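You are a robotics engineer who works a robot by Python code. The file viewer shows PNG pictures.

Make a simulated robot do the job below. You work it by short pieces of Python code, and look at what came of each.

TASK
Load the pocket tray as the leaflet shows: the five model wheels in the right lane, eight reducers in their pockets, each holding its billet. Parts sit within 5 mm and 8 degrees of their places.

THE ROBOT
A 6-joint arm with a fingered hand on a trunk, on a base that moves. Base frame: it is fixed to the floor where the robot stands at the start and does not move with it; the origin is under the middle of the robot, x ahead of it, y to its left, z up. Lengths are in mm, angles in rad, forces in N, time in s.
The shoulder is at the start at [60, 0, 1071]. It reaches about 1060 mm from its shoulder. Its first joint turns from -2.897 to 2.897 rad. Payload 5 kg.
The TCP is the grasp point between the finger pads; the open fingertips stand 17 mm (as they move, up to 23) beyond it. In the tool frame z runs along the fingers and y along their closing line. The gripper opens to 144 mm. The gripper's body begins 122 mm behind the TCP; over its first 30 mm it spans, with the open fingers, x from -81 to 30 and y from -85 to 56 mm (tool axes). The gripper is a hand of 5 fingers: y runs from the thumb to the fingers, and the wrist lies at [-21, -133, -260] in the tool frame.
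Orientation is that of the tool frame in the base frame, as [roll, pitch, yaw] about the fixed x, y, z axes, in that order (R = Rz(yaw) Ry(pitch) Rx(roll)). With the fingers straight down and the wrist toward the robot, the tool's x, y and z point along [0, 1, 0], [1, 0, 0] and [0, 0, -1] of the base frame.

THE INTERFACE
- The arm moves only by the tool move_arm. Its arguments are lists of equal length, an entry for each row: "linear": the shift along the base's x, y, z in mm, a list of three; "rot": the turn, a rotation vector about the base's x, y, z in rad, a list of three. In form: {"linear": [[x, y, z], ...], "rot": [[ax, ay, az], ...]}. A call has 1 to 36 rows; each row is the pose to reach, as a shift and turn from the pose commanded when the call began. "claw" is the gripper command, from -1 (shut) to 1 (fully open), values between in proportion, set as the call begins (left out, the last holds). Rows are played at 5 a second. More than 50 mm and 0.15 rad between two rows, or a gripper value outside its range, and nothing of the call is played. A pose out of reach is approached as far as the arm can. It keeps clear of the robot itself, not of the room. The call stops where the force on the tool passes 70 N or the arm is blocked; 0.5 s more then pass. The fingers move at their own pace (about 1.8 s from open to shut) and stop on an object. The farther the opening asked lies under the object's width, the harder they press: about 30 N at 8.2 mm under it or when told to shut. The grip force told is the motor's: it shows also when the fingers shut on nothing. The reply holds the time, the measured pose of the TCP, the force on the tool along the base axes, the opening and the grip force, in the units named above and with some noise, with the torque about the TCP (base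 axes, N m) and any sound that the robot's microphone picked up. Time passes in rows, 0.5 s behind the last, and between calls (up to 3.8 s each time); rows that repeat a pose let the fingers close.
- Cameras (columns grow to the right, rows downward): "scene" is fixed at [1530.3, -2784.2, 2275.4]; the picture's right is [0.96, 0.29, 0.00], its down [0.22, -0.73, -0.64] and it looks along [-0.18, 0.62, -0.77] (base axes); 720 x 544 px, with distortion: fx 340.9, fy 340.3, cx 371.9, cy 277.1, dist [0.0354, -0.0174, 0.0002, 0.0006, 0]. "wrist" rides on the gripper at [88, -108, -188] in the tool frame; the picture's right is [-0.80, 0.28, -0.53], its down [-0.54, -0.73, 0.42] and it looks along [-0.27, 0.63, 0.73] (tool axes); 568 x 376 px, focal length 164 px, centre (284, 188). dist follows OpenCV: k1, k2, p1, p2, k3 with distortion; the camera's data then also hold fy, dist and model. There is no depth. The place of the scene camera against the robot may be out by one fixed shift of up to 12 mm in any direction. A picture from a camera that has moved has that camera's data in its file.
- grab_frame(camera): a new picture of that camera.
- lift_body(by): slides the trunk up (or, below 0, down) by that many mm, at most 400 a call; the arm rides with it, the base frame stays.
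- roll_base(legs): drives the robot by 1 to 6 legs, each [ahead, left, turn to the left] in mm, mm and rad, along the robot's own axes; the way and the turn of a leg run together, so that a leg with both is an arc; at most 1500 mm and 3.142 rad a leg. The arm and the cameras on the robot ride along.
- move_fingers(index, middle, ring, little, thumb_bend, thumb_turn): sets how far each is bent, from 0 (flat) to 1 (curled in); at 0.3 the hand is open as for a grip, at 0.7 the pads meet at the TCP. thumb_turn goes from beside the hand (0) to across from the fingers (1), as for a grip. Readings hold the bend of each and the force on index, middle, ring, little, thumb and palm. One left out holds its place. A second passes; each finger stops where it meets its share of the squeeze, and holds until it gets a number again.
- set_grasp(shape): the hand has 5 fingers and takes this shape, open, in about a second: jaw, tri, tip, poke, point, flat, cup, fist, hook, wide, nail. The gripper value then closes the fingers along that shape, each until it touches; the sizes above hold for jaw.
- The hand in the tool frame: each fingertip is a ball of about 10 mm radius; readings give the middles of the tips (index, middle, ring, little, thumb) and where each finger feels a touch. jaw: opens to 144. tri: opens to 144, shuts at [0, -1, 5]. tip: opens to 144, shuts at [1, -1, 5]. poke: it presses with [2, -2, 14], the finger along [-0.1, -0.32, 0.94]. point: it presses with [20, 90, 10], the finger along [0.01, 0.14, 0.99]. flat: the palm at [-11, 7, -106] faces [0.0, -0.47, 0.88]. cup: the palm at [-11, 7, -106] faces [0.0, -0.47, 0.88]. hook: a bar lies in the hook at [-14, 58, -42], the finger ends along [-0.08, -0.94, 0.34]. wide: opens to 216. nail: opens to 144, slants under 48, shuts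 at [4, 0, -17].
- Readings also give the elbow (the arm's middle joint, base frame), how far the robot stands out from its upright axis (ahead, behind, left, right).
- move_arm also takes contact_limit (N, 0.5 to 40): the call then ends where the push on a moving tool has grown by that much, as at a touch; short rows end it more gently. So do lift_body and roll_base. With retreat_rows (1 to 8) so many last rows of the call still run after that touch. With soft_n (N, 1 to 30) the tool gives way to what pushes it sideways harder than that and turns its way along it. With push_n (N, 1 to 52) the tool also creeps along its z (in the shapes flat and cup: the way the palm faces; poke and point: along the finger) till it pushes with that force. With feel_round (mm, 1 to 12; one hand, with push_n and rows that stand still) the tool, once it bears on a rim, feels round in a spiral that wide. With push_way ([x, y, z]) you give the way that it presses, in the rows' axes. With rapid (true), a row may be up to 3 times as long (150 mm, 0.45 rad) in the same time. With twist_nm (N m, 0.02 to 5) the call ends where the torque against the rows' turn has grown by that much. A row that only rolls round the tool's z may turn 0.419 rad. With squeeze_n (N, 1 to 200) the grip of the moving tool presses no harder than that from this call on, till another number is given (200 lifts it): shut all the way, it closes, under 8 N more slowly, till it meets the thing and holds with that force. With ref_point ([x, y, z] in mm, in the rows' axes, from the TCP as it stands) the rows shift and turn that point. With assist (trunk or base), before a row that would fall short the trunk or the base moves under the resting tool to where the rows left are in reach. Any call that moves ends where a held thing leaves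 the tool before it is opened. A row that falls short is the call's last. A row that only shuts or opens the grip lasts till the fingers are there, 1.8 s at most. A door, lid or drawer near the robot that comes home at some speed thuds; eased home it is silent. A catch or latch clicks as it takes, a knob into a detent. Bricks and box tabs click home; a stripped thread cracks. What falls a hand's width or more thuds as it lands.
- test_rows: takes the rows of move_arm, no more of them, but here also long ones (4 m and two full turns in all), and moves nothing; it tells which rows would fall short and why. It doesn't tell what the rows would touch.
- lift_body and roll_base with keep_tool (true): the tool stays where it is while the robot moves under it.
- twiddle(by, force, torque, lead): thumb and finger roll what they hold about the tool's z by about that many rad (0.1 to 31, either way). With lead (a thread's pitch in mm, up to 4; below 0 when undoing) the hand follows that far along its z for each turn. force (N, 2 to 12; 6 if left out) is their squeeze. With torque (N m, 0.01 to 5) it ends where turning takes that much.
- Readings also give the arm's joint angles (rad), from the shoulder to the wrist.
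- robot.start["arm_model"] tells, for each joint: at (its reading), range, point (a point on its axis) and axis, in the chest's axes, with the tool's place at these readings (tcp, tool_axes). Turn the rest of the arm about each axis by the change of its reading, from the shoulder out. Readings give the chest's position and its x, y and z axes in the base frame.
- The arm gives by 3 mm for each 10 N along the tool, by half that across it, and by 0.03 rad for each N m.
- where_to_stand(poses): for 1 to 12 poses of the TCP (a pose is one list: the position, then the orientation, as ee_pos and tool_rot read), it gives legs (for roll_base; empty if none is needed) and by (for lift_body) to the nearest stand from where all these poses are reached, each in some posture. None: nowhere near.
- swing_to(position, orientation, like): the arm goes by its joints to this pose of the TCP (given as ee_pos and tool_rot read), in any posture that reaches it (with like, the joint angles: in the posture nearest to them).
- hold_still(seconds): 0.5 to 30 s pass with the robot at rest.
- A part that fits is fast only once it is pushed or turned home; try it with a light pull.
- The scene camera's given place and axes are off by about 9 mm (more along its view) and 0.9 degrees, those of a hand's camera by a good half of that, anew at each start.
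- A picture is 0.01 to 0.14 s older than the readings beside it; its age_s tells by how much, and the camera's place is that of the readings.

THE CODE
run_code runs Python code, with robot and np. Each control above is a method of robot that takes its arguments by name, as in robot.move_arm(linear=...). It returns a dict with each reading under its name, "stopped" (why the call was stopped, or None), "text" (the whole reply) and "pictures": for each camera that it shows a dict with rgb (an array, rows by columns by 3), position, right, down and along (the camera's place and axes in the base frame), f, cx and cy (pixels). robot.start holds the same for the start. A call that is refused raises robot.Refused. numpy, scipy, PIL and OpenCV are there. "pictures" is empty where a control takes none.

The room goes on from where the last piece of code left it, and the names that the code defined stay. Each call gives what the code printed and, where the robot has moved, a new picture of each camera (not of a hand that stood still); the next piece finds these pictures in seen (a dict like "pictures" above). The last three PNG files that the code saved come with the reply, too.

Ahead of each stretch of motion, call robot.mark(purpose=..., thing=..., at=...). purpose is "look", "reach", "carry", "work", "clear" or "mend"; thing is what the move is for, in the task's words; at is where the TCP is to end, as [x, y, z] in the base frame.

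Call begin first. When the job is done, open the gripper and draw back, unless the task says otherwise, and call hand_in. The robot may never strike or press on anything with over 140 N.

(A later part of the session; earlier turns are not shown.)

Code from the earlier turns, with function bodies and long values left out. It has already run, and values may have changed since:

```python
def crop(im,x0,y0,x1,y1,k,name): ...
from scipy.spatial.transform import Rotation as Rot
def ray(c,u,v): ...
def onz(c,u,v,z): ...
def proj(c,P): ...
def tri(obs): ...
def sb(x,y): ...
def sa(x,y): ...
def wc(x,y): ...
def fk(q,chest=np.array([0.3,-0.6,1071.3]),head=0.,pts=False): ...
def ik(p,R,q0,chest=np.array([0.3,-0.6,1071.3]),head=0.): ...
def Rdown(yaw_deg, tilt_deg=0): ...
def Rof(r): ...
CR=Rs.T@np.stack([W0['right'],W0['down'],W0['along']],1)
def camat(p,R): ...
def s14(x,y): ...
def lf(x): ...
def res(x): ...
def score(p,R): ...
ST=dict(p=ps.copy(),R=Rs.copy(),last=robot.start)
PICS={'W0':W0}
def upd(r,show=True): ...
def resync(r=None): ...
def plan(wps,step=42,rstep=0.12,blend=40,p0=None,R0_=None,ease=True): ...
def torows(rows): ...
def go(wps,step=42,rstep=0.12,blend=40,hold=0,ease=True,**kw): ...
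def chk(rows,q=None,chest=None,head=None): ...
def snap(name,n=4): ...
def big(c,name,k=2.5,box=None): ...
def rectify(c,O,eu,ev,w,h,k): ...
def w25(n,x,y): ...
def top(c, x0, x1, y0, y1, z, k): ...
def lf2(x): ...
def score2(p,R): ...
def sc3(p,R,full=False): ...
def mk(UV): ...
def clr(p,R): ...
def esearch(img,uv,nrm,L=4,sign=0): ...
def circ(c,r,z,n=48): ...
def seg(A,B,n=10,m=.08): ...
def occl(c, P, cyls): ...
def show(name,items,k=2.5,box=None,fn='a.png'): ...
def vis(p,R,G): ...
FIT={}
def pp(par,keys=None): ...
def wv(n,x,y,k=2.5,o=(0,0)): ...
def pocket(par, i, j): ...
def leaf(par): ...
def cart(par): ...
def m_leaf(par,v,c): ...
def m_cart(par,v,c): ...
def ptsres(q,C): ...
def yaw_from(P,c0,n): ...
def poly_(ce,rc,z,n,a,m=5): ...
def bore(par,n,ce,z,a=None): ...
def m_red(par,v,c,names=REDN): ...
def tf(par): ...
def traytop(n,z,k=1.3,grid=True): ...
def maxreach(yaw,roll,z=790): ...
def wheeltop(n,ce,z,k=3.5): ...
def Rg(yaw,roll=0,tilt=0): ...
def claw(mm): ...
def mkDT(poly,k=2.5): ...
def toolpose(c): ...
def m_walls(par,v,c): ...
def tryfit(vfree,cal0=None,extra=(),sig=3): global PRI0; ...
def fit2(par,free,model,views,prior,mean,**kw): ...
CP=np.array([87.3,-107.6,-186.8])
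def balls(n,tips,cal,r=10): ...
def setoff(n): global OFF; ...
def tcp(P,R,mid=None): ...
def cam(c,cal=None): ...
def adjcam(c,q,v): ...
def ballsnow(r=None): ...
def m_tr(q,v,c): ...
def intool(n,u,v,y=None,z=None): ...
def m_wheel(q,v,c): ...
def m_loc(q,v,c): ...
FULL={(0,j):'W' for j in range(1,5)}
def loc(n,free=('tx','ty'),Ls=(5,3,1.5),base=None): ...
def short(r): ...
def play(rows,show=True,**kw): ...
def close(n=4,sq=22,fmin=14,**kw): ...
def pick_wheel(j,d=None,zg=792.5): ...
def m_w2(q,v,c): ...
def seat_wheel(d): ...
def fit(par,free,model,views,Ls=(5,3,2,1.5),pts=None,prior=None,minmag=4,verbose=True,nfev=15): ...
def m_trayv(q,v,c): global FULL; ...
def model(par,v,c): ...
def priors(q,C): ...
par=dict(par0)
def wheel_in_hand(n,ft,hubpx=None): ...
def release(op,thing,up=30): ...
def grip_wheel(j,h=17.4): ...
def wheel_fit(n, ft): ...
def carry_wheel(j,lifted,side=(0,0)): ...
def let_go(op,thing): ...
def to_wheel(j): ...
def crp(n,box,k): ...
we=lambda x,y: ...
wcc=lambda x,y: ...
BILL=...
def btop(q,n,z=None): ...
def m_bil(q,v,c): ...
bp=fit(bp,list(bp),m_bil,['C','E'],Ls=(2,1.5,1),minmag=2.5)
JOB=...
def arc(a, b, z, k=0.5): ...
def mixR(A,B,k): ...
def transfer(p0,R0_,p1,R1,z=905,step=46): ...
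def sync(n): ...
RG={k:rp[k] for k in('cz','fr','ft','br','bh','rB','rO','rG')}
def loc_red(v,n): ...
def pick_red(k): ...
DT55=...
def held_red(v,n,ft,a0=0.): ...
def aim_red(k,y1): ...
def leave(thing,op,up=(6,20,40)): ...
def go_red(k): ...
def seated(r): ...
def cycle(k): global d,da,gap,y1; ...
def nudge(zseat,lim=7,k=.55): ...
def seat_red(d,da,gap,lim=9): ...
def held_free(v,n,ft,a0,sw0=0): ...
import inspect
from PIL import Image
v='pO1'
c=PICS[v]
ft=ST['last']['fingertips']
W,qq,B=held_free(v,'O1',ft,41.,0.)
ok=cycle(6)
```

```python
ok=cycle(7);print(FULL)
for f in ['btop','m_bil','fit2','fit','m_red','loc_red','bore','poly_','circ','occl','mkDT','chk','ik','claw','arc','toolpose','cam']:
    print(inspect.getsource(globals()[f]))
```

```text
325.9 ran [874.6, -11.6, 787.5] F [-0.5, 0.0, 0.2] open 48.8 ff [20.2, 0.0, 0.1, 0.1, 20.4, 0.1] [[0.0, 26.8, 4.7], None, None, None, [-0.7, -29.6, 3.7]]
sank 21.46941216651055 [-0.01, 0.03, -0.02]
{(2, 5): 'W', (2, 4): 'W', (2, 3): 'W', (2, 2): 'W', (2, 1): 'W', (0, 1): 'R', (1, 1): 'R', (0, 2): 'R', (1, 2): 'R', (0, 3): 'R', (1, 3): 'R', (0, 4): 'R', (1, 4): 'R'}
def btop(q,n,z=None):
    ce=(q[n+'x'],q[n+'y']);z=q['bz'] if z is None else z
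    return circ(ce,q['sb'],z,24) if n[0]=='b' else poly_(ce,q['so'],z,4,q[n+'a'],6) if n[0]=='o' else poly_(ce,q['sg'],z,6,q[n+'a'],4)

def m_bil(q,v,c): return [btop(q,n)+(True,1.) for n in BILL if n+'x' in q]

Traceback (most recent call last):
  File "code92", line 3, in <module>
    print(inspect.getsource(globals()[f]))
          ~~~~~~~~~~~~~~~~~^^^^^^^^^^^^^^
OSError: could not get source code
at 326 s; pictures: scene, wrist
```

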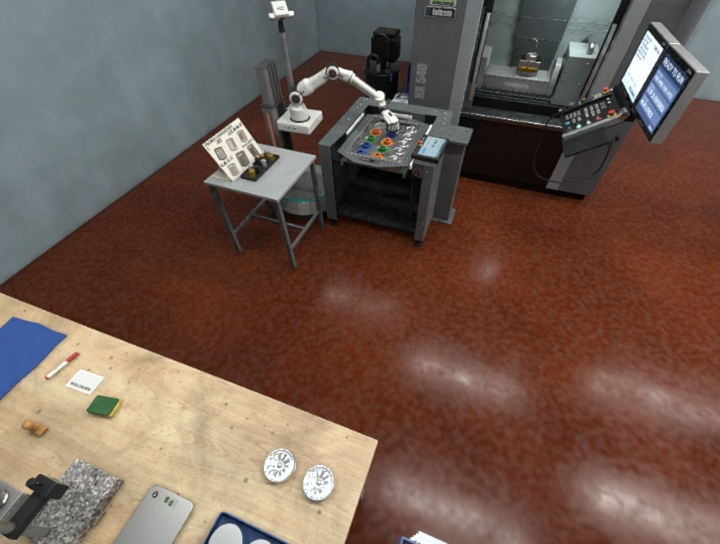

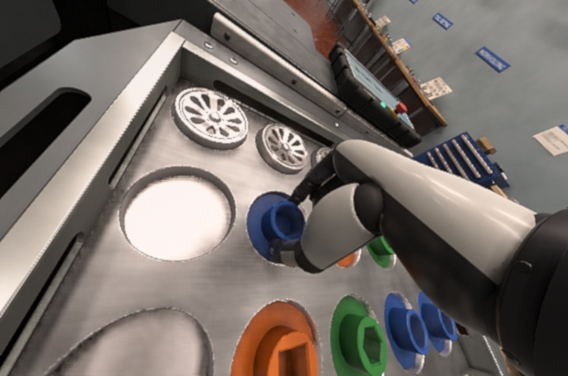

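```python
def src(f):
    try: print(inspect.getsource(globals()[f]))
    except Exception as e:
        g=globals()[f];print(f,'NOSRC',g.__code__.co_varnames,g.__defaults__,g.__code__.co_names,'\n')
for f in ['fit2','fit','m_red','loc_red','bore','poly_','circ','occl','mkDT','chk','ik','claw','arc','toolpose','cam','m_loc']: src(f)
print(list(PICS));print(bp);print(RG)
```

```text
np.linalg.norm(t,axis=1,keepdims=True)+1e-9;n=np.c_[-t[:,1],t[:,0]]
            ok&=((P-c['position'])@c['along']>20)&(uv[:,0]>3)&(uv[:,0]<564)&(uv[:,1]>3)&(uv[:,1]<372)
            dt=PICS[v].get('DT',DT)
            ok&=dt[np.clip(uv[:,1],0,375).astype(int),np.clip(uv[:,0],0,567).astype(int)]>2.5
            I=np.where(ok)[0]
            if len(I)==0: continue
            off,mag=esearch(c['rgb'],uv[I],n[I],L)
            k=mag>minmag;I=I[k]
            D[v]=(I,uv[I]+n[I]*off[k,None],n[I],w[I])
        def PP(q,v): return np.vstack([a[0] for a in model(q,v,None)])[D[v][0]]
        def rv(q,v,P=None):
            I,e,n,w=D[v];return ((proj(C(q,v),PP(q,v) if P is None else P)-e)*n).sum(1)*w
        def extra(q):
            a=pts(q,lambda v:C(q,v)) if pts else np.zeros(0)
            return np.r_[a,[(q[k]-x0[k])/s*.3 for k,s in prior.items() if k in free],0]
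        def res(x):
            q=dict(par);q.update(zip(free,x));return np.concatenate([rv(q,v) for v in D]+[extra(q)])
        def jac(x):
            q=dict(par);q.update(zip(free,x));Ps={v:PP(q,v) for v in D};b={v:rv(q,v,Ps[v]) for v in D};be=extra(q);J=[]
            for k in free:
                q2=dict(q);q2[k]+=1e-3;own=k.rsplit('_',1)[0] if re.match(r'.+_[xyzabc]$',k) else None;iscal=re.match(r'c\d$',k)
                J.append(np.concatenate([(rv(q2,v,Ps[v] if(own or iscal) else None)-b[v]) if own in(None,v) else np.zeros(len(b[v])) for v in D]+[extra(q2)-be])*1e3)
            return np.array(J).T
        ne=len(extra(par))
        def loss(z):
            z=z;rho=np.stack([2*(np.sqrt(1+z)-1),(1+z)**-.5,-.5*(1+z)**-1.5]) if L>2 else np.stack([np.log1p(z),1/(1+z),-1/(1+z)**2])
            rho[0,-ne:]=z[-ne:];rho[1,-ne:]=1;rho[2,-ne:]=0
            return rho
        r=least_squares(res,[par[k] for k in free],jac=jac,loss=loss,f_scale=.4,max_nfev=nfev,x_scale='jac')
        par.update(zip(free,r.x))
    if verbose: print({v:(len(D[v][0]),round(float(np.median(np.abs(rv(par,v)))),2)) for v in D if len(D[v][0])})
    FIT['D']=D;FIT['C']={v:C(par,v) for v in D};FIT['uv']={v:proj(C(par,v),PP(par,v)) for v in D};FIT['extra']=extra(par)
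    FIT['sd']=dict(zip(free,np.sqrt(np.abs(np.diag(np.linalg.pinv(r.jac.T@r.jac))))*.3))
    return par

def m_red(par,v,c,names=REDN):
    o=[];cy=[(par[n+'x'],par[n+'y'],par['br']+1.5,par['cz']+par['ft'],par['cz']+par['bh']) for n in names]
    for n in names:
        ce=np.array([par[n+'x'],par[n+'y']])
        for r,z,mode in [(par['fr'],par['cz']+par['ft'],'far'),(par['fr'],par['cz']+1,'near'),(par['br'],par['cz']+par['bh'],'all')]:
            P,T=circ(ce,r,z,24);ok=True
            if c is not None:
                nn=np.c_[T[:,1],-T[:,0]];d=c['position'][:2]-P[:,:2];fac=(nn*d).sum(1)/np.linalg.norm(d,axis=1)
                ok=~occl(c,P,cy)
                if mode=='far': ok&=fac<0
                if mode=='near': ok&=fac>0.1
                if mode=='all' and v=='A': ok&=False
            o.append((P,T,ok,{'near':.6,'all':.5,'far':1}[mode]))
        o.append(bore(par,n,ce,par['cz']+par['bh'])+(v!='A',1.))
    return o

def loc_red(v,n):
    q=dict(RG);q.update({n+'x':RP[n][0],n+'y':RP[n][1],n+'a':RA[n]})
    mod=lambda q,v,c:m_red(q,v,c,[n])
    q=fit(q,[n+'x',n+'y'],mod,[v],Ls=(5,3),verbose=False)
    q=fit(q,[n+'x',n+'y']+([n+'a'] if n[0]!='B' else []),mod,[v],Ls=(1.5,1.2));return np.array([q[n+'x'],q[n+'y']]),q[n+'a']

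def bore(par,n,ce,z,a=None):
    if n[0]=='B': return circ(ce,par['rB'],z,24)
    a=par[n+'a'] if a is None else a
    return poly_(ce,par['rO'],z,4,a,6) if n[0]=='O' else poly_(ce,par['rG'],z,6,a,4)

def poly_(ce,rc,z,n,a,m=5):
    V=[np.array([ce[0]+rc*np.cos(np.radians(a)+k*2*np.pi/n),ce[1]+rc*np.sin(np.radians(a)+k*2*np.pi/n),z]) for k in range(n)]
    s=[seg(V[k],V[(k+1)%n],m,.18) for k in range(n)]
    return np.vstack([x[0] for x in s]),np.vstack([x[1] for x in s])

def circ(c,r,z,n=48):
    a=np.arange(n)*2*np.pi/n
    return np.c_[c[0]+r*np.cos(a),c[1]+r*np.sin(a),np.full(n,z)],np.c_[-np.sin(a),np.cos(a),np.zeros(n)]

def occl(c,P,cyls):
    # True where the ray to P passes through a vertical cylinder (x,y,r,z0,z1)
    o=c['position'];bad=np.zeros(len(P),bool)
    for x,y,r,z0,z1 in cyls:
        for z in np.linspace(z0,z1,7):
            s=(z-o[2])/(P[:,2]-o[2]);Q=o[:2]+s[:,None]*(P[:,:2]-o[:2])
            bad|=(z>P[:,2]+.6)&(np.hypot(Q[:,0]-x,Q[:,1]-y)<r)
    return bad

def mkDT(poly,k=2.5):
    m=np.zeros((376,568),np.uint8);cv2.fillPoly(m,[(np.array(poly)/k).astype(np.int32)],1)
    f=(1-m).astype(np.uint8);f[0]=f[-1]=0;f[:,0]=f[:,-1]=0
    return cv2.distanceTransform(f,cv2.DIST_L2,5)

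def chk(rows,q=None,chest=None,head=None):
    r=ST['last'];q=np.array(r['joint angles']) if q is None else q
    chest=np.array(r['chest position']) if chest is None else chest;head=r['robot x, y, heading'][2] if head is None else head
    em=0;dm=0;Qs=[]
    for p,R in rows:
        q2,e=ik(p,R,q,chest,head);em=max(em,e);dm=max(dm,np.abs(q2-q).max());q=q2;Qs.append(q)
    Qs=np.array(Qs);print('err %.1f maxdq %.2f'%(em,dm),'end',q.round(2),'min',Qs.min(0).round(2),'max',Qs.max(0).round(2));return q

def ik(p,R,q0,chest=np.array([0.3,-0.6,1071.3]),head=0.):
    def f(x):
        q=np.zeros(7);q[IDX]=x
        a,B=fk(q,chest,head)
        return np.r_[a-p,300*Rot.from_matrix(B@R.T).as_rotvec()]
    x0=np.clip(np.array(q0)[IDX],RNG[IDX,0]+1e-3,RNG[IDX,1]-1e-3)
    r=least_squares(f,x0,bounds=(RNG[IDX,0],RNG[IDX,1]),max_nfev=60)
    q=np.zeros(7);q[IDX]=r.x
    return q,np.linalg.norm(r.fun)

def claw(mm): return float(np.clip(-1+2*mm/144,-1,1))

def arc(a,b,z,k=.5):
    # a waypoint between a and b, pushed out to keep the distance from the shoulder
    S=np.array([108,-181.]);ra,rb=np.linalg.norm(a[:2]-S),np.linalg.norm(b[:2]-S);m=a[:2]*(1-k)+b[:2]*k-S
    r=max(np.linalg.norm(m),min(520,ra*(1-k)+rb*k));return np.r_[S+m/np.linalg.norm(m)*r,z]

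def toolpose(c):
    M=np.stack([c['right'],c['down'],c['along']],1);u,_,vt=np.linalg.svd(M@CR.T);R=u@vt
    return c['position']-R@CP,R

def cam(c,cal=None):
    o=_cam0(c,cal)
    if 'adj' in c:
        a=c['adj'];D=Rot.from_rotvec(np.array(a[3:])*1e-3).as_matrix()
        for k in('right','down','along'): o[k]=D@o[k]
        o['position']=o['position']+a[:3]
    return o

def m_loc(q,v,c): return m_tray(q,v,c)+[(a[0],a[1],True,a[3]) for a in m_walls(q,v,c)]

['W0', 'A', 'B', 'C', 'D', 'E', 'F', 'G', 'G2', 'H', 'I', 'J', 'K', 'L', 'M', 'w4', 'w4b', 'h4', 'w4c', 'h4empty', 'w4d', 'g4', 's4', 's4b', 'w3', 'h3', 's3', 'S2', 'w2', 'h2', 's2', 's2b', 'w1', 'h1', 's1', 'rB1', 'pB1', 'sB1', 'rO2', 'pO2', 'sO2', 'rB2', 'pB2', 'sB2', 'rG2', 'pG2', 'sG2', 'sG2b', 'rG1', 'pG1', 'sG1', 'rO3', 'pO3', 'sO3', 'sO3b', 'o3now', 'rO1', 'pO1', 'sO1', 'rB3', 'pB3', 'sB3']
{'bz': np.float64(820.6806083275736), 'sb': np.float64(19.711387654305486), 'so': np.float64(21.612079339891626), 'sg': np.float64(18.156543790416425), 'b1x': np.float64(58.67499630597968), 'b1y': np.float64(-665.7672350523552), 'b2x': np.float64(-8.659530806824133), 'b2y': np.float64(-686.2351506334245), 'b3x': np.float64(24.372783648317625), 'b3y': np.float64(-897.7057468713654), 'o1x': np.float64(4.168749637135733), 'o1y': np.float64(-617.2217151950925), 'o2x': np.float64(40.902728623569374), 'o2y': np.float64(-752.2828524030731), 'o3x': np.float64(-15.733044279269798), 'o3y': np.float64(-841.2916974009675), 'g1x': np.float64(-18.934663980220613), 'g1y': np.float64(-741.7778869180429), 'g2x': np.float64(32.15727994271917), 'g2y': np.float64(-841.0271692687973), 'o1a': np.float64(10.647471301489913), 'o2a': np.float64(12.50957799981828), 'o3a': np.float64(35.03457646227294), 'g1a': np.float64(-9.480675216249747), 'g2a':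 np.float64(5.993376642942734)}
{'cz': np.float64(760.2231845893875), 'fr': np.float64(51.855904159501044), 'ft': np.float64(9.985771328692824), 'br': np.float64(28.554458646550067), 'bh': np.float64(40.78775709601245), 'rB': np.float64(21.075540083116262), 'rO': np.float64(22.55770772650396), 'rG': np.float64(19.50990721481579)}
at 326 s; pictures: none, as the robot has not moved
```

```python
def bilproj(name,q=bp,dx=0):
    c=PICS[name];return proj(cam(c),np.vstack([btop(q,n)[0] for n in BILL])+[dx,0,0])
cand=[]
for n,c in PICS.items():
    if 'position' not in c or c['rgb'].shape[0]!=376: continue
    P=np.array([[bp[b+'x'],bp[b+'y'],820.] for b in BILL]);dd=(P-c['position'])@c['along'];uv=proj(cam(c),P)
    k=(dd>30)&(uv[:,0]>0)&(uv[:,0]<568)&(uv[:,1]>0)&(uv[:,1]<376)
    if k.sum()>=4: print(n,k.sum(),c['position'],dd.mean().round(),uv.min(0),uv.max(0))
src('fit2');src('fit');print(CP,CR)
```

```text
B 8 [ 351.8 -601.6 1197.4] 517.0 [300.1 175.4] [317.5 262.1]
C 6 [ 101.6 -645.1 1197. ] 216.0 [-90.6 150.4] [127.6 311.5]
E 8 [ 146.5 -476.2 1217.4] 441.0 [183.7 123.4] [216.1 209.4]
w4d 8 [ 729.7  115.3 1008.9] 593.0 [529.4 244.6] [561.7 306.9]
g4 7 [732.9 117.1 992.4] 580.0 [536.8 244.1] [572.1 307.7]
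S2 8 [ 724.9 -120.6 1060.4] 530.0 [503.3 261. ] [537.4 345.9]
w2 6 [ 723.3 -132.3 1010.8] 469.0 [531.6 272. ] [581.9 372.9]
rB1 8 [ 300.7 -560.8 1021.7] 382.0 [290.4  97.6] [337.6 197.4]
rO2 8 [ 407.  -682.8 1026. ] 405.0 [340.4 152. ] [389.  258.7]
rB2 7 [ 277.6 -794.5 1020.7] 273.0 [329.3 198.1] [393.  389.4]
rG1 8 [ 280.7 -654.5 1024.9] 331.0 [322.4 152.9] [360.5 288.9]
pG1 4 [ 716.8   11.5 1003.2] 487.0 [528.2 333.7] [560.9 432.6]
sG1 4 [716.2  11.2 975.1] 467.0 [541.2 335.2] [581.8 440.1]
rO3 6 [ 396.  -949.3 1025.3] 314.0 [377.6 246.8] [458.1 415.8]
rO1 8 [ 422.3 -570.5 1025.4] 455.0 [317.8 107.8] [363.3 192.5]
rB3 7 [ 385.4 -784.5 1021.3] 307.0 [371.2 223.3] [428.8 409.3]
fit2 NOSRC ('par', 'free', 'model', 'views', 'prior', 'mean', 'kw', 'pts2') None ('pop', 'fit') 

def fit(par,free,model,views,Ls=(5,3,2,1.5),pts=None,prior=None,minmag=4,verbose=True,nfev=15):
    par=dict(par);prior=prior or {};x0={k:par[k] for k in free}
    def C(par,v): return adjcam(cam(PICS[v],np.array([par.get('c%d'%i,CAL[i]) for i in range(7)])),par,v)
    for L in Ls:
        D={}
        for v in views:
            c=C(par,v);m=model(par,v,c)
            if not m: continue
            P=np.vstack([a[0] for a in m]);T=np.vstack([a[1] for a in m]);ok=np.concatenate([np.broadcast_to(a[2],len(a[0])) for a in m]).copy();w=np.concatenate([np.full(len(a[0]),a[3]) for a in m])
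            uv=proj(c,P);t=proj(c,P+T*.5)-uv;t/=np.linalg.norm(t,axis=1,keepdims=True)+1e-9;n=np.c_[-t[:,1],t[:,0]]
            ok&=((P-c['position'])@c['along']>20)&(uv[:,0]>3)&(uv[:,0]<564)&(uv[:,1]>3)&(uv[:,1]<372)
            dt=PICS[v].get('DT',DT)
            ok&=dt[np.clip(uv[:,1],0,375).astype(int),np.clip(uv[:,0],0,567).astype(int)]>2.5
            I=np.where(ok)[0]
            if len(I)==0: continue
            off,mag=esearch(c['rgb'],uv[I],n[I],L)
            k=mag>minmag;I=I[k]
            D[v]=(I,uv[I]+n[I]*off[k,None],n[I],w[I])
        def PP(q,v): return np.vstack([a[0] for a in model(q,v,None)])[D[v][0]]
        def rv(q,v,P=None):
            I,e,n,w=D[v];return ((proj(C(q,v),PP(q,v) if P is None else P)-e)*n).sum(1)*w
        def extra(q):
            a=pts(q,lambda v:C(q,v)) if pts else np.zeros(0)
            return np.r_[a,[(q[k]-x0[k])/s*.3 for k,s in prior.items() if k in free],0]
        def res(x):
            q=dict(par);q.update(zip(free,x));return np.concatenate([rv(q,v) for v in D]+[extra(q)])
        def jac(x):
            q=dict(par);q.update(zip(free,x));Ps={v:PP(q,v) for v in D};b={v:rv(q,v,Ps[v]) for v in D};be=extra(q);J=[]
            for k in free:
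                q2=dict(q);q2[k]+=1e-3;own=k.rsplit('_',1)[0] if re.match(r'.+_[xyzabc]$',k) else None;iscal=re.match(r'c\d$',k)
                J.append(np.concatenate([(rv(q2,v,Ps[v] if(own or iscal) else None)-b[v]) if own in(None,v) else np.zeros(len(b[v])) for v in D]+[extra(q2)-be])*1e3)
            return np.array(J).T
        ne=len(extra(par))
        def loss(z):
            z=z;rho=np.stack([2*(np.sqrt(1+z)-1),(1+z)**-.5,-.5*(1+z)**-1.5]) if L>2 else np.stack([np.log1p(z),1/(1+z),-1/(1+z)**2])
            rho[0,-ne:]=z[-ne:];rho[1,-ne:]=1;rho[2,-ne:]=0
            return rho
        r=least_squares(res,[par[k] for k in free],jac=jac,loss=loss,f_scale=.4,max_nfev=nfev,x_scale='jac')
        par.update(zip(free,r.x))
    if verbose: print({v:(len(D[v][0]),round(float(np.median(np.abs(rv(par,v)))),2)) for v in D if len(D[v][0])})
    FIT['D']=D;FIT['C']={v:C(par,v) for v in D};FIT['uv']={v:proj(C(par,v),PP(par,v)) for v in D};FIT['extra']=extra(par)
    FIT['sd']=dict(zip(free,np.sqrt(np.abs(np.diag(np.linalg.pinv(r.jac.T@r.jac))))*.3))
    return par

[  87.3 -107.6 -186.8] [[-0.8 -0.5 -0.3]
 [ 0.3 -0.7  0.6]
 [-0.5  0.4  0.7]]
at 326 s; pictures: none, as the robot has not moved
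```

```python
def bcrop(n,k=5,pad=35,dx=2,dots=True):
    uv=bilproj(n,dx=dx if n[0]=='r' else 0);lo=np.maximum(uv.min(0)-pad,0).astype(int);hi=np.minimum(uv.max(0)+pad,[568,376]).astype(int)
    return show(n,[(uv,(0,255,0))] if dots else [],k,(lo[0],lo[1],hi[0],hi[1]),None)
def hcat(ims,fn):
    H=max(i.shape[0] for i in ims);Image.fromarray(np.hstack([np.pad(i,((0,H-i.shape[0]),(0,6),(0,0))) for i in ims])).save(fn)
hcat([bcrop('rG1',5,dots=False),bcrop('rB2',5,dots=False)],'a.png');hcat([bcrop('rB3',5,dots=False),bcrop('rO3',5,dots=False),bcrop('rB1',6,dots=False)],'b.png');hcat([bcrop('C',4,dots=False),bcrop('E',6,dots=False)],'c.png')
```

```text
at 326 s; pictures: a.png, c.png
```

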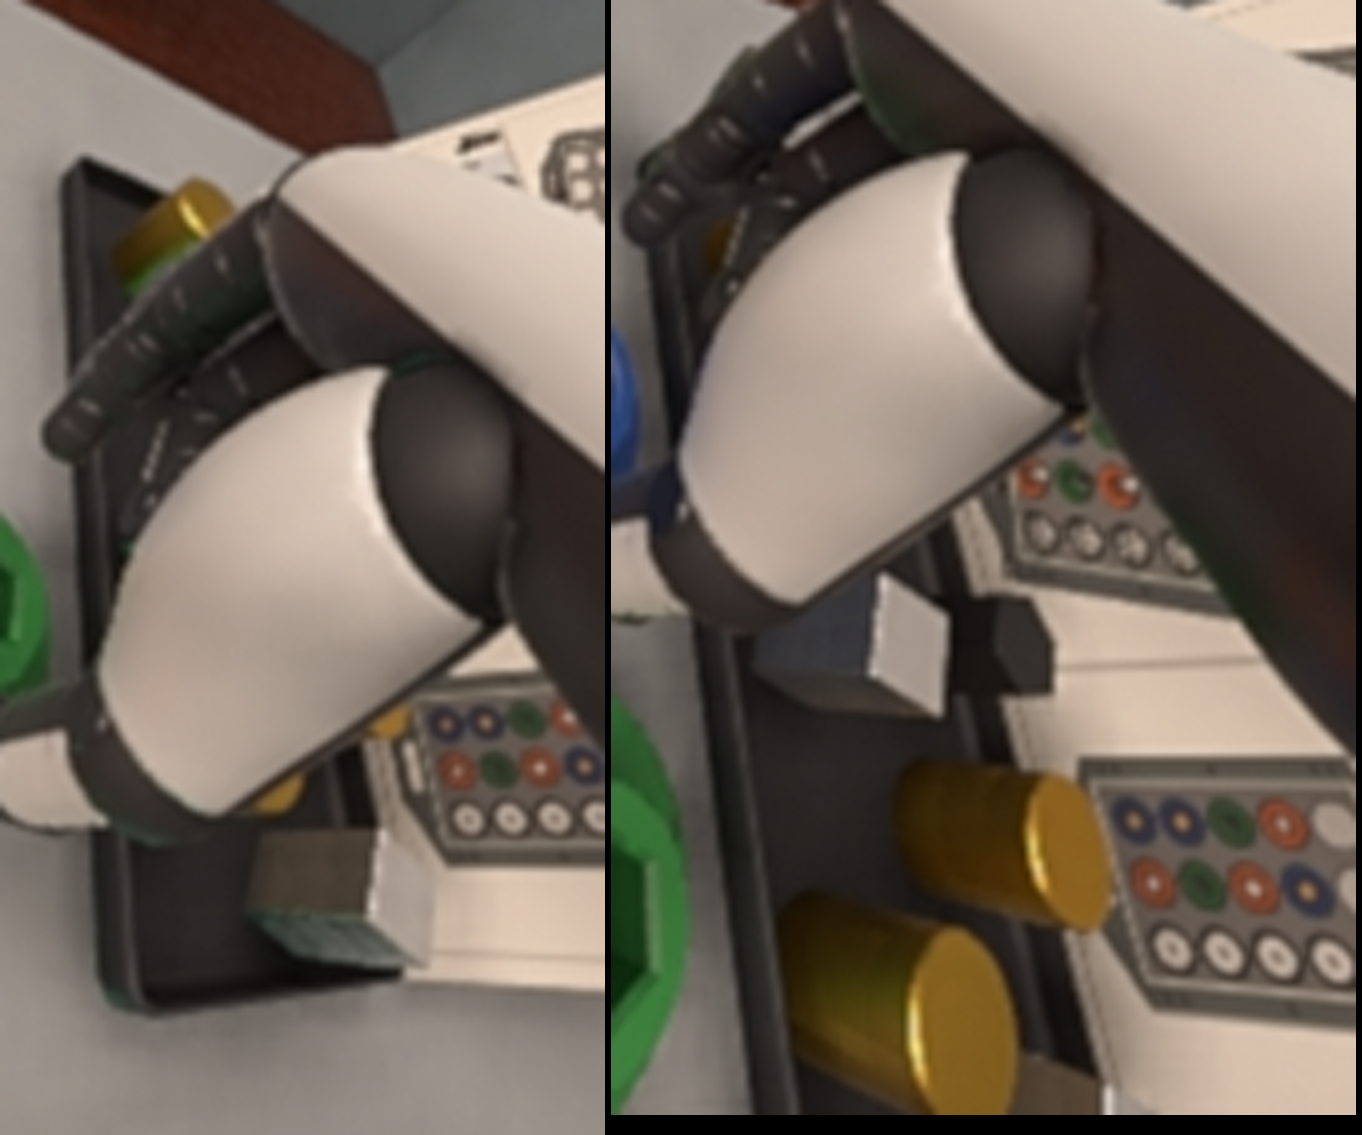

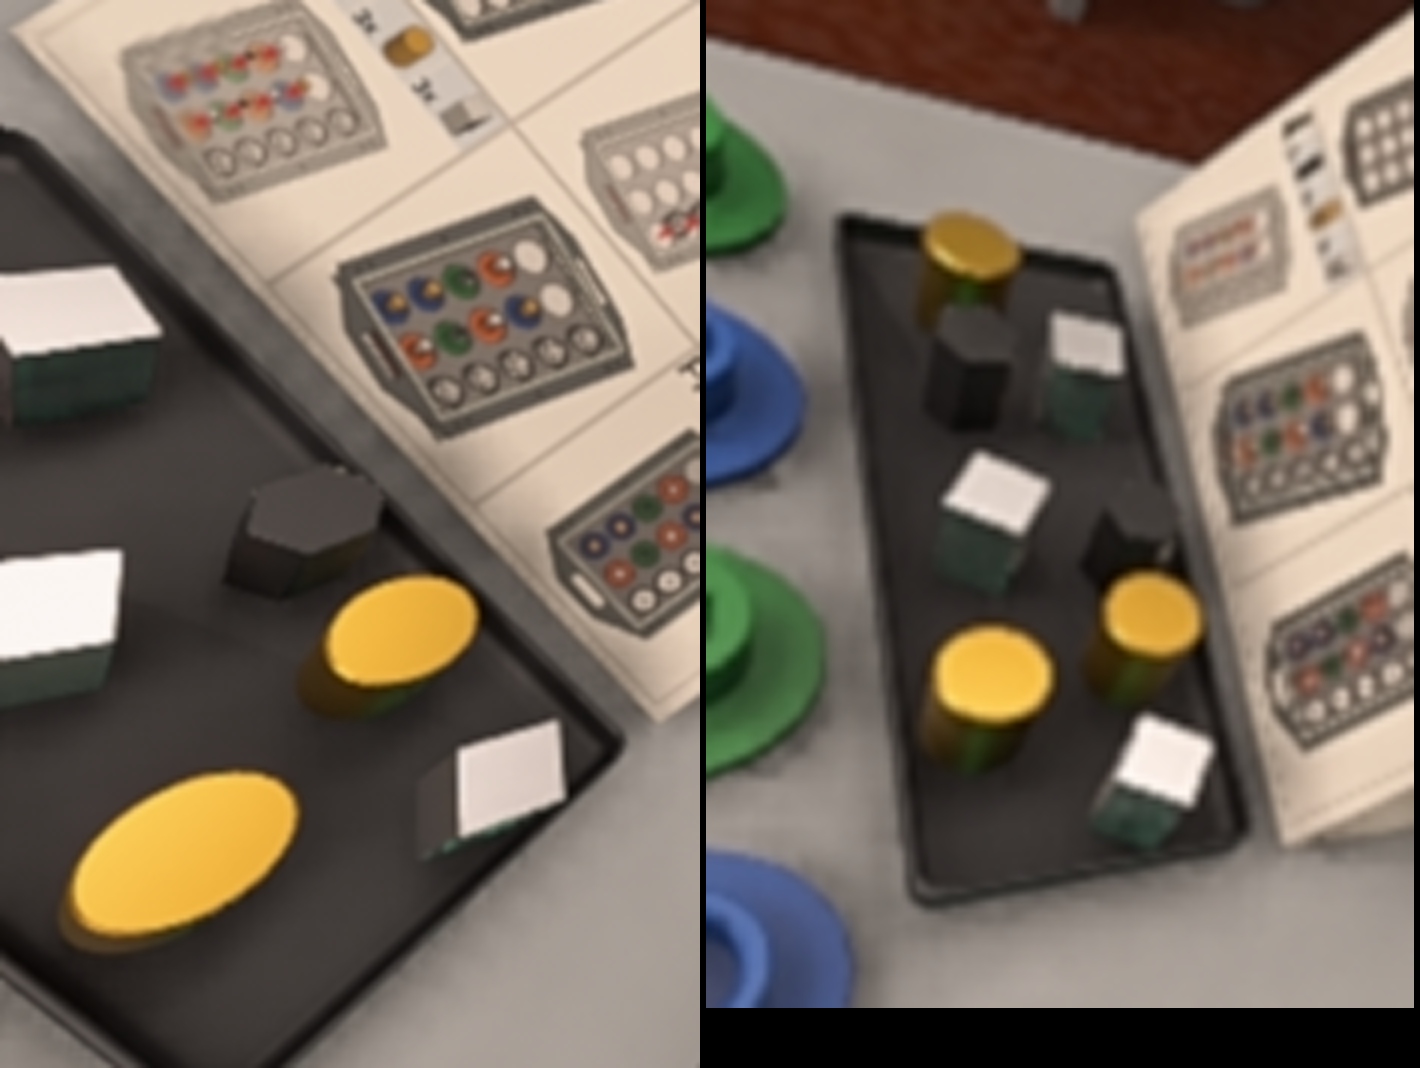

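```python
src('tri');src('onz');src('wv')
for n,fn in(('E','a.png'),('rB1','b.png'),('rO1','c.png')): show(n,[],2.5,None,fn)
```

```text
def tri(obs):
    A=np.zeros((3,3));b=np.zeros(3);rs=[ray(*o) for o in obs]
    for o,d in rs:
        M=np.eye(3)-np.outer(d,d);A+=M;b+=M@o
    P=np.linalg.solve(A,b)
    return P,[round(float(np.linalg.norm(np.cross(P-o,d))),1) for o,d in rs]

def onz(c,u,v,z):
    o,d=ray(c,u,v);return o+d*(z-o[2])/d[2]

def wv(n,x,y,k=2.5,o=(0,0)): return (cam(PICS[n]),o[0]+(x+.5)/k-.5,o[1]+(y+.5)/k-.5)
at 326 s; pictures: a.png, b.png, c.png
```

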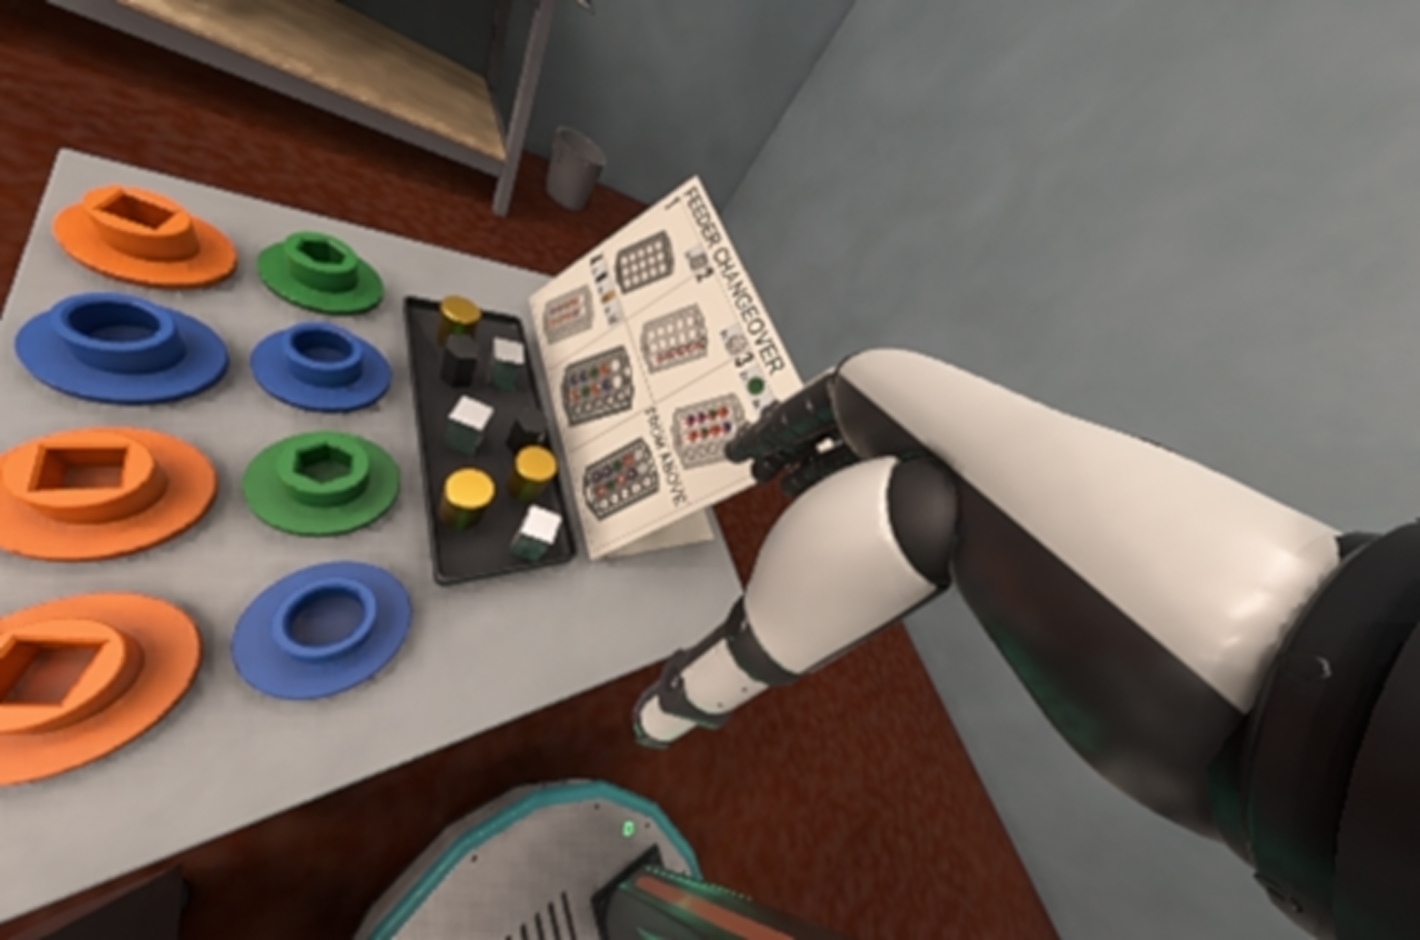

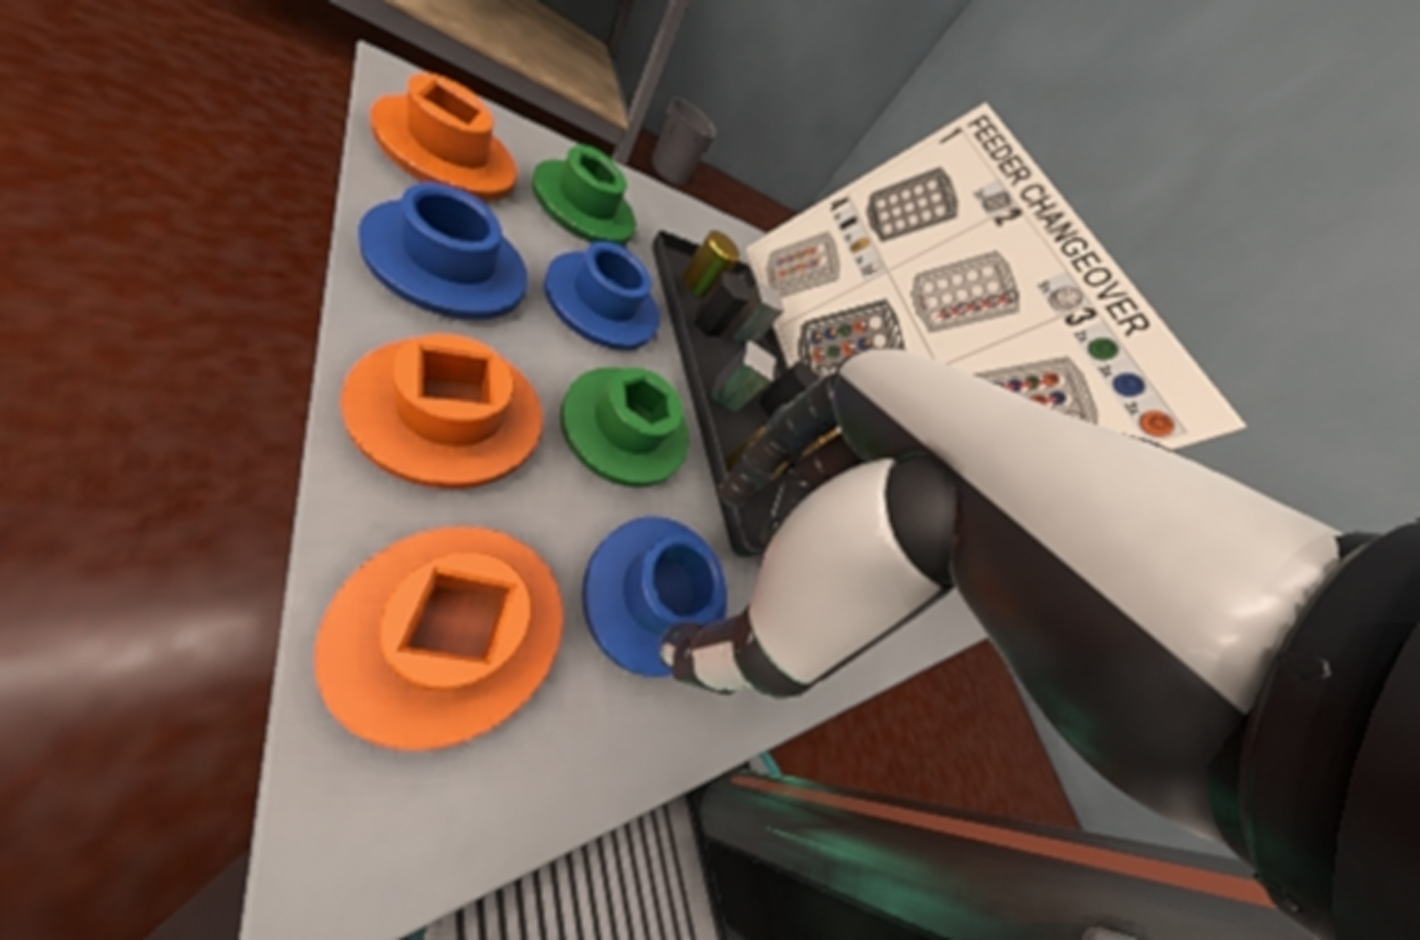

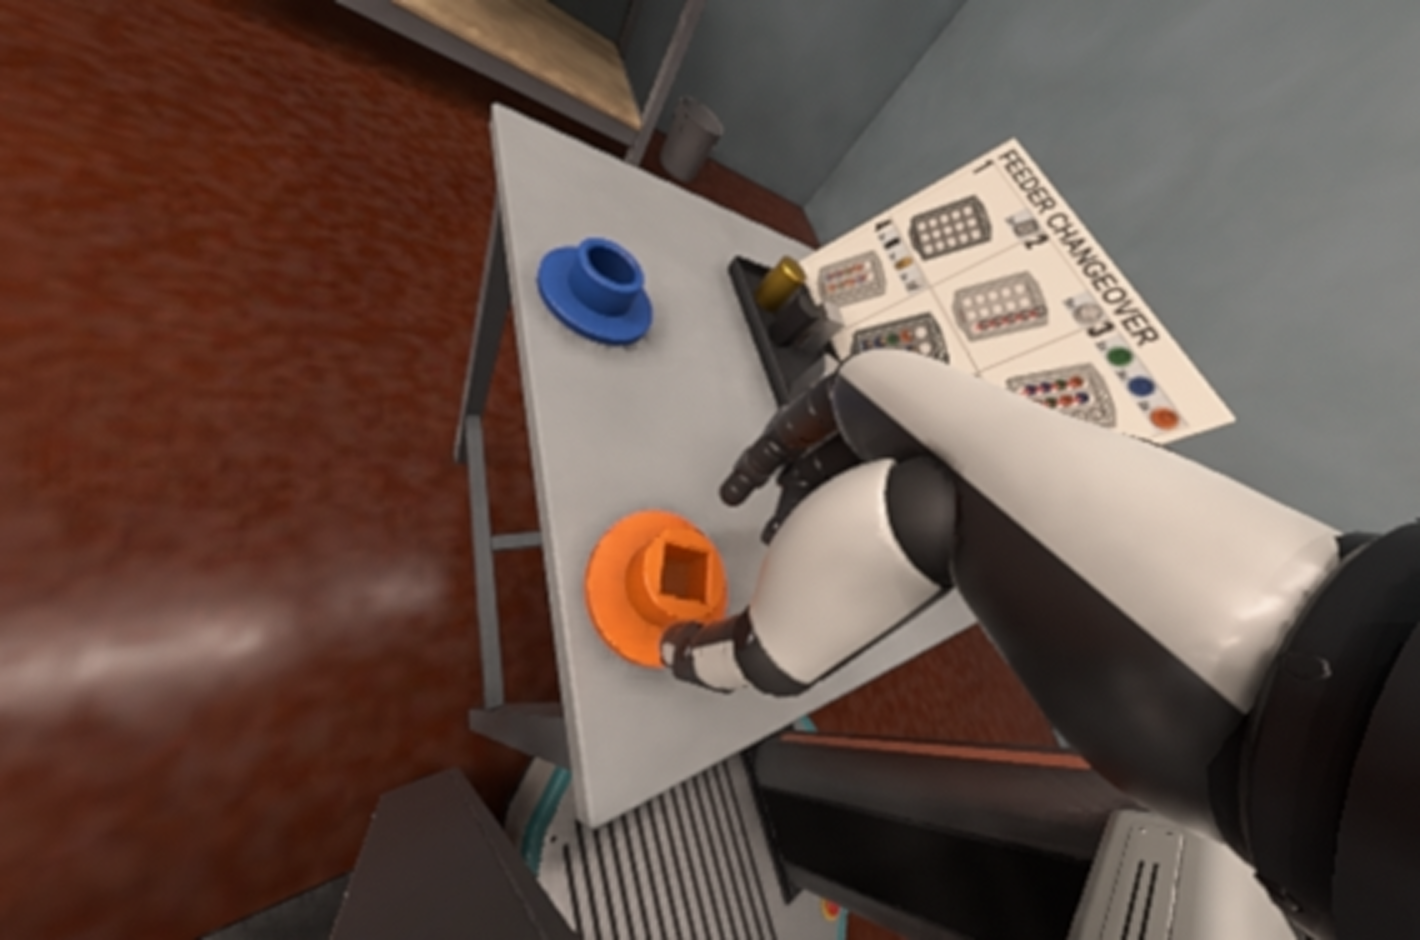

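```python
TL,e=tri([wv('E',697,176),wv('rB1',987,101),wv('rO1',1014,138)]);print(TL,e)
BL,e=tri([wv('E',529,301),wv('rB1',747,248)]);print(BL,e)
BR=onz(*wv('E',591,560),762);print(BR, onz(*wv('E',529,301),762))
TR,e=tri([wv('rB1',1246,425),wv('rO1',1236,419)]);print(TR,e)
LN=np.cross(BR-BL,TL-BL);LN/=np.linalg.norm(LN);LN*=np.sign(LN[0]);print(LN,(TR-BL)@LN)
print(ST['last']['fingertips'],ST['last'].keys())
for x,y in [(405,297),(521,315),(575,555),(440,580)]: print(onz(*wv('E',x,y),775))
```

```text
[-243.7 -990.9 1025.9] [1.3, 1.0, 1.1]
[ -92.2 -997.8  763.8] [1.6, 1.6]
[ -60.9 -582.5  762. ] [ -93.3 -997.6  762. ]
[-207.6 -571.  1026.4] [1.3, 1.3]
[ 0.9 -0.1  0.5] 4.948719313305445
[[-1.3, 33.7, 5.4], [-12.0, -2.5, -82.9], [-35.7, -5.9, -93.7], [-51.9, -8.4, -99.9], [-1.0, -37.6, 4.8]] dict_keys(['stopped', 'text', 'clock', 'ee_pos', 'tool_rot', 'wrist_force', 'ft_torque', 'opening', 'grip_force', 'shape', 'bend', 'finger forces', 'fingertips', 'touch', 'joint angles', 'elbow', "joints allow a turn about the tool's z of", 'trunk travel left (down, up)', 'robot x, y, heading', 'stands out', 'chest position', 'chest axes', 'pictures'])
[  67.5 -952.8  775. ]
[ -67.4 -951.4  775. ]
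[ -38.8 -589.7  775. ]
[  89.1 -597.4  775. ]
at 326 s; pictures: none, as the robot has not moved
```

```python
ROLL=-15
def Rb(y): return Rg(y,ROLL)
BJ=[('b1',(0,1),-125,-42),('o1',(1,1),-124.3,-4),('o2',(1,3),-122.5,-4),('b2',(0,2),-143,-40),('g1',(1,2),-99.5,-4),('o3',(0,4),-100,-4),('g2',(0,3),-144,-64),('b3',(1,4),-118,-15)]
BMID=np.array([0.3,0.3,5.]);ZB=809.5
BP={n:np.array([bp[n+'x']+1.8,bp[n+'y']]) for n in BILL}
HULL=np.array([[-70,60,-24],[-82,55,-50],[-82,70,-90],[-10,91,-90],[-30,75,-30],[-82,-50,-184],[-82,58,-184],[0,60,5],[-50,-200,-330]])
def btransfer(p0,R0_,p1,R1,z=945,step=46): return transfer(p0,R0_,p1,R1,z=z,step=step)
p,R=ST['p']+[0,0,40],ST['R'];q=None
for n,pk,y0,y1 in BJ:
    R0_=Rb(y0);g=np.r_[BP[n],ZB]-R0_@BMID;R1=Rb(y1);h=np.r_[pocket(par,*pk),ZB+40]-R1@BMID
    print(n,'leaflet',((g+HULL@R0_.T-BL)@LN).round(0))
    q=chk(btransfer(p,R,g+[0,0,40],R0_,z=905)+[(g,R0_)],q)
    q=chk([(g+[0,0,40],R0_)]+btransfer(g+[0,0,70],R0_,h+[0,0,15],R1)+[(h,R1),(h-[0,0,38],R1)],q);p,R=h,R1
# simulated view
c=PICS['sB3'];p_,R_=toolpose(c);W=R_@Rot.from_euler('y',np.radians(-ROLL)).as_matrix();piv=p_+R_@BMID
f=lambda P:proj(cam(c),piv+(P*[1,1,-1])@W.T)
show('sB3',[(f(circ((0,0),20,11)[0]),(255,255,0)),(f(circ((0,0),20,-47)[0]),(255,255,0)),(f(circ((0,0),28.5,-54)[0]),(0,255,0)),(f(circ((0,0),21,-54)[0]),(0,255,0)),(f(circ((0,0),53,-75)[0]),(0,255,255)),(f(circ((0,0),20,-27)[0]),(255,0,0))],7,(200,170,340,300),'a.png');
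```

```text
b1 leaflet [ 86.  98. 119. 152. 106. 235. 188. 107. 420.]
err 0.0 maxdq 0.43 end [ 1.5  0.3  0.   2.3 -1.4  0.5  1.4] min [-0.2 -0.1  0.   1.4 -1.4  0.5  0.7] max [ 1.5  0.8  0.   2.5 -0.7  0.8  1.4]
err 0.0 maxdq 0.25 end [ 0.2  0.5  0.   1.9 -1.1  0.5  0.9] min [ 0.2 -0.1  0.   1.9 -1.2  0.5  0.6] max [ 1.5  0.5  0.   2.3 -0.9  0.8  1.1]
o1 leaflet [ 36.  48.  69. 102.  57. 185. 138.  58. 368.]
err 0.0 maxdq 0.37 end [ 1.6  0.2  0.   2.4 -1.6  0.4  1.5] min [ 0.2 -0.1  0.   1.9 -1.6  0.4  0.7] max [ 1.6  0.4  0.   2.5 -1.   0.7  1.5]
err 0.0 maxdq 0.38 end [ 0.3  0.8  0.   1.4  0.1  0.4 -0.9] min [ 0.3 -0.2  0.   1.4 -1.3  0.4 -0.9] max [1.6 0.8 0.  2.5 0.1 0.6 1.1]
o2 leaflet [ 76.  89. 110. 145.  99. 223. 179.  99. 404.]
err 0.0 maxdq 0.20 end [ 1.6  0.4  0.   2.  -1.2  0.5  1.1] min [ 0.3  0.1  0.   1.4 -1.2  0.4 -0.8] max [1.6 0.7 0.  2.3 0.  0.5 1.1]
err 0.0 maxdq 0.22 end [-0.1  0.8  0.   1.4 -0.5  0.4 -0. ] min [-0.1 -0.1  0.   1.4 -1.1  0.4 -0.1] max [ 1.6  0.8  0.   2.3 -0.4  0.7  0.9]
b2 leaflet [ 27.  41.  57.  73.  38. 194. 124.  38. 398.]
err 0.0 maxdq 0.19 end [ 1.6  0.4  0.   2.1 -1.3  0.6  1.3] min [-0.1 -0.   0.   1.4 -1.3  0.5 -0. ] max [ 1.6  0.7  0.   2.4 -0.5  0.8  1.3]
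err 0.0 maxdq 0.18 end [-0.   0.5  0.   1.9 -1.2  0.6  1. ] min [-0.  -0.   0.   1.9 -1.2  0.6  0.7] max [ 1.6  0.5  0.   2.2 -1.   0.9  1.1]
g1 leaflet [ 38.  48.  75. 124.  69. 151. 143.  67. 289.]
err 0.0 maxdq 0.17 end [ 1.8  0.4  0.   2.1 -0.1  0.1 -0.3] min [-0.   0.   0.   1.9 -1.   0.1 -0.5] max [ 1.8  0.4  0.   2.3 -0.1  0.7  0.9]
err 0.0 maxdq 0.13 end [ 0.1  0.8  0.   1.4 -0.1  0.4 -0.5] min [ 0.1 -0.1  0.   1.4 -0.5  0.2 -0.7] max [ 1.8  0.8  0.   2.3  0.   0.5 -0. ]
o3 leaflet [ 46.  57.  84. 133.  77. 161. 151.  75. 300.]
err 0.0 maxdq 0.12 end [ 1.7  0.6  0.   1.8 -0.2  0.2 -0.3] min [ 0.1  0.1  0.   1.5 -0.5  0.2 -0.5] max [ 1.7  0.7  0.   2.2 -0.1  0.5  0.1]
err 0.0 maxdq 0.17 end [-0.4  0.6  0.   1.8 -1.   0.4  0.8] min [-0.4 -0.1  0.   1.7 -1.   0.3 -0.6] max [ 1.7  0.6  0.   2.3 -0.1  0.6  0.8]
g2 leaflet [ 72.  87. 102. 117.  82. 240. 169.  82. 444.]
err 0.0 maxdq 0.14 end [ 1.5  0.7  0.   1.6 -1.1  0.8  1. ] min [-0.4  0.1  0.   1.6 -1.1  0.5  0.6] max [ 1.5  0.7  0.   2.2 -0.9  0.9  1. ]
err 0.0 maxdq 0.10 end [-0.3  0.7  0.   1.6 -1.1  1.1  1.2] min [-0.3  0.2  0.   1.6 -1.1  0.9  0.8] max [ 1.5  0.7  0.   2.  -1.   1.3  1.2]
b3 leaflet [ 73.  85. 108. 146.  97. 214. 176.  98. 388.]
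err 0.0 maxdq 0.11 end [ 1.6  0.7  0.   1.5 -0.8  0.5  0.5] min [-0.3  0.1  0.   1.5 -1.1  0.5  0.4] max [ 1.6  0.7  0.   2.1 -0.8  1.2  1.1]
err 0.0 maxdq 0.13 end [-0.3  0.9  0.   1.2 -0.8  0.7  0.4] min [-0.3  0.   0.   1.1 -0.9  0.5  0.2] max [ 1.6  0.9  0.   2.2 -0.7  0.9  0.7]
at 326 s; pictures: a.png
```

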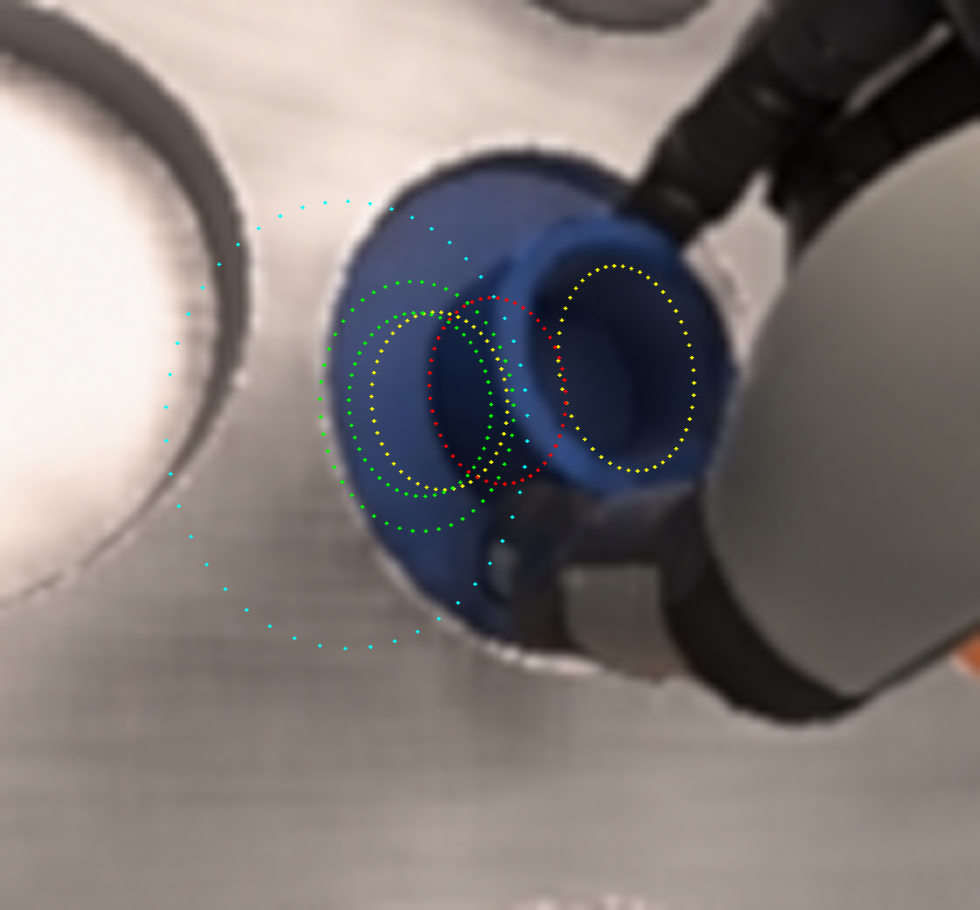

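```python
BJ[4]=('g1',(1,2),-159.5,-64)
R0_=Rb(-159.5);print(((np.r_[BP['g1'],ZB]+HULL@R0_.T-BL)@LN).round(0))
OPB={'b':56,'o':46,'g':47}
def go_bil(k,thing='billet',op=None):
    n,pk,y0,y1=BJ[k];Rp=Rb(y0);g=np.r_[BP[n],ZB]-Rp@BMID
    rel=leave(thing,80);r=play(rel,claw=claw(op or max(OPB[n[0]],ST['last']['opening']+16)))
    if r['stopped']: return False
    rows=transfer(ST['p'].copy(),ST['R'].copy(),g+[0,0,42],Rp,z=910);chk(rows)
    robot.mark(purpose='reach',thing='billet',at=g.tolist())
    r=play(rows+[rows[-1]],claw=claw(OPB[n[0]]));snap('r'+n,6)['DT']=DT55;return not r['stopped']
ok=go_bil(0,'reducer',72)
c=PICS['rb1'];show('rb1',[(bilproj('rb1',dx=1.8),(0,255,0))],5,(170,100,400,320),'a.png');print(ST['last']['fingertips'])
```

```text
[ 23.  39.  50.  50.  23. 199. 114.  21. 408.]
  328.7 ran [873.4, -12.4, 825.4] F [-0.2, -0.4, -0.6] open 73.0 ff [0.0, 0.1, 0.0, 0.0, 0.0, 0.0] 
err 0.0 maxdq 0.36 end [ 1.5  0.2  0.   2.3 -1.2  0.5  1.1] min [-0.2 -0.1  0.   1.4 -1.2  0.5  0.7] max [ 1.5  0.8  0.   2.4 -0.7  0.8  1.1]
  335.0 ran [62.8, -665.6, 856.9] F [-1.2, -0.5, 0.9] open 56.8 ff [0.0, 0.0, 0.0, 0.0, 0.0, 0.1] 
[[0.1, 38.1, 5.1], [-13.3, -5.3, -67.4], [-34.9, -10.1, -78.5], [-51.7, -11.5, -88.5], [0.2, -38.9, 3.8]]
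at 335 s; pictures: scene, wrist, a.png
```

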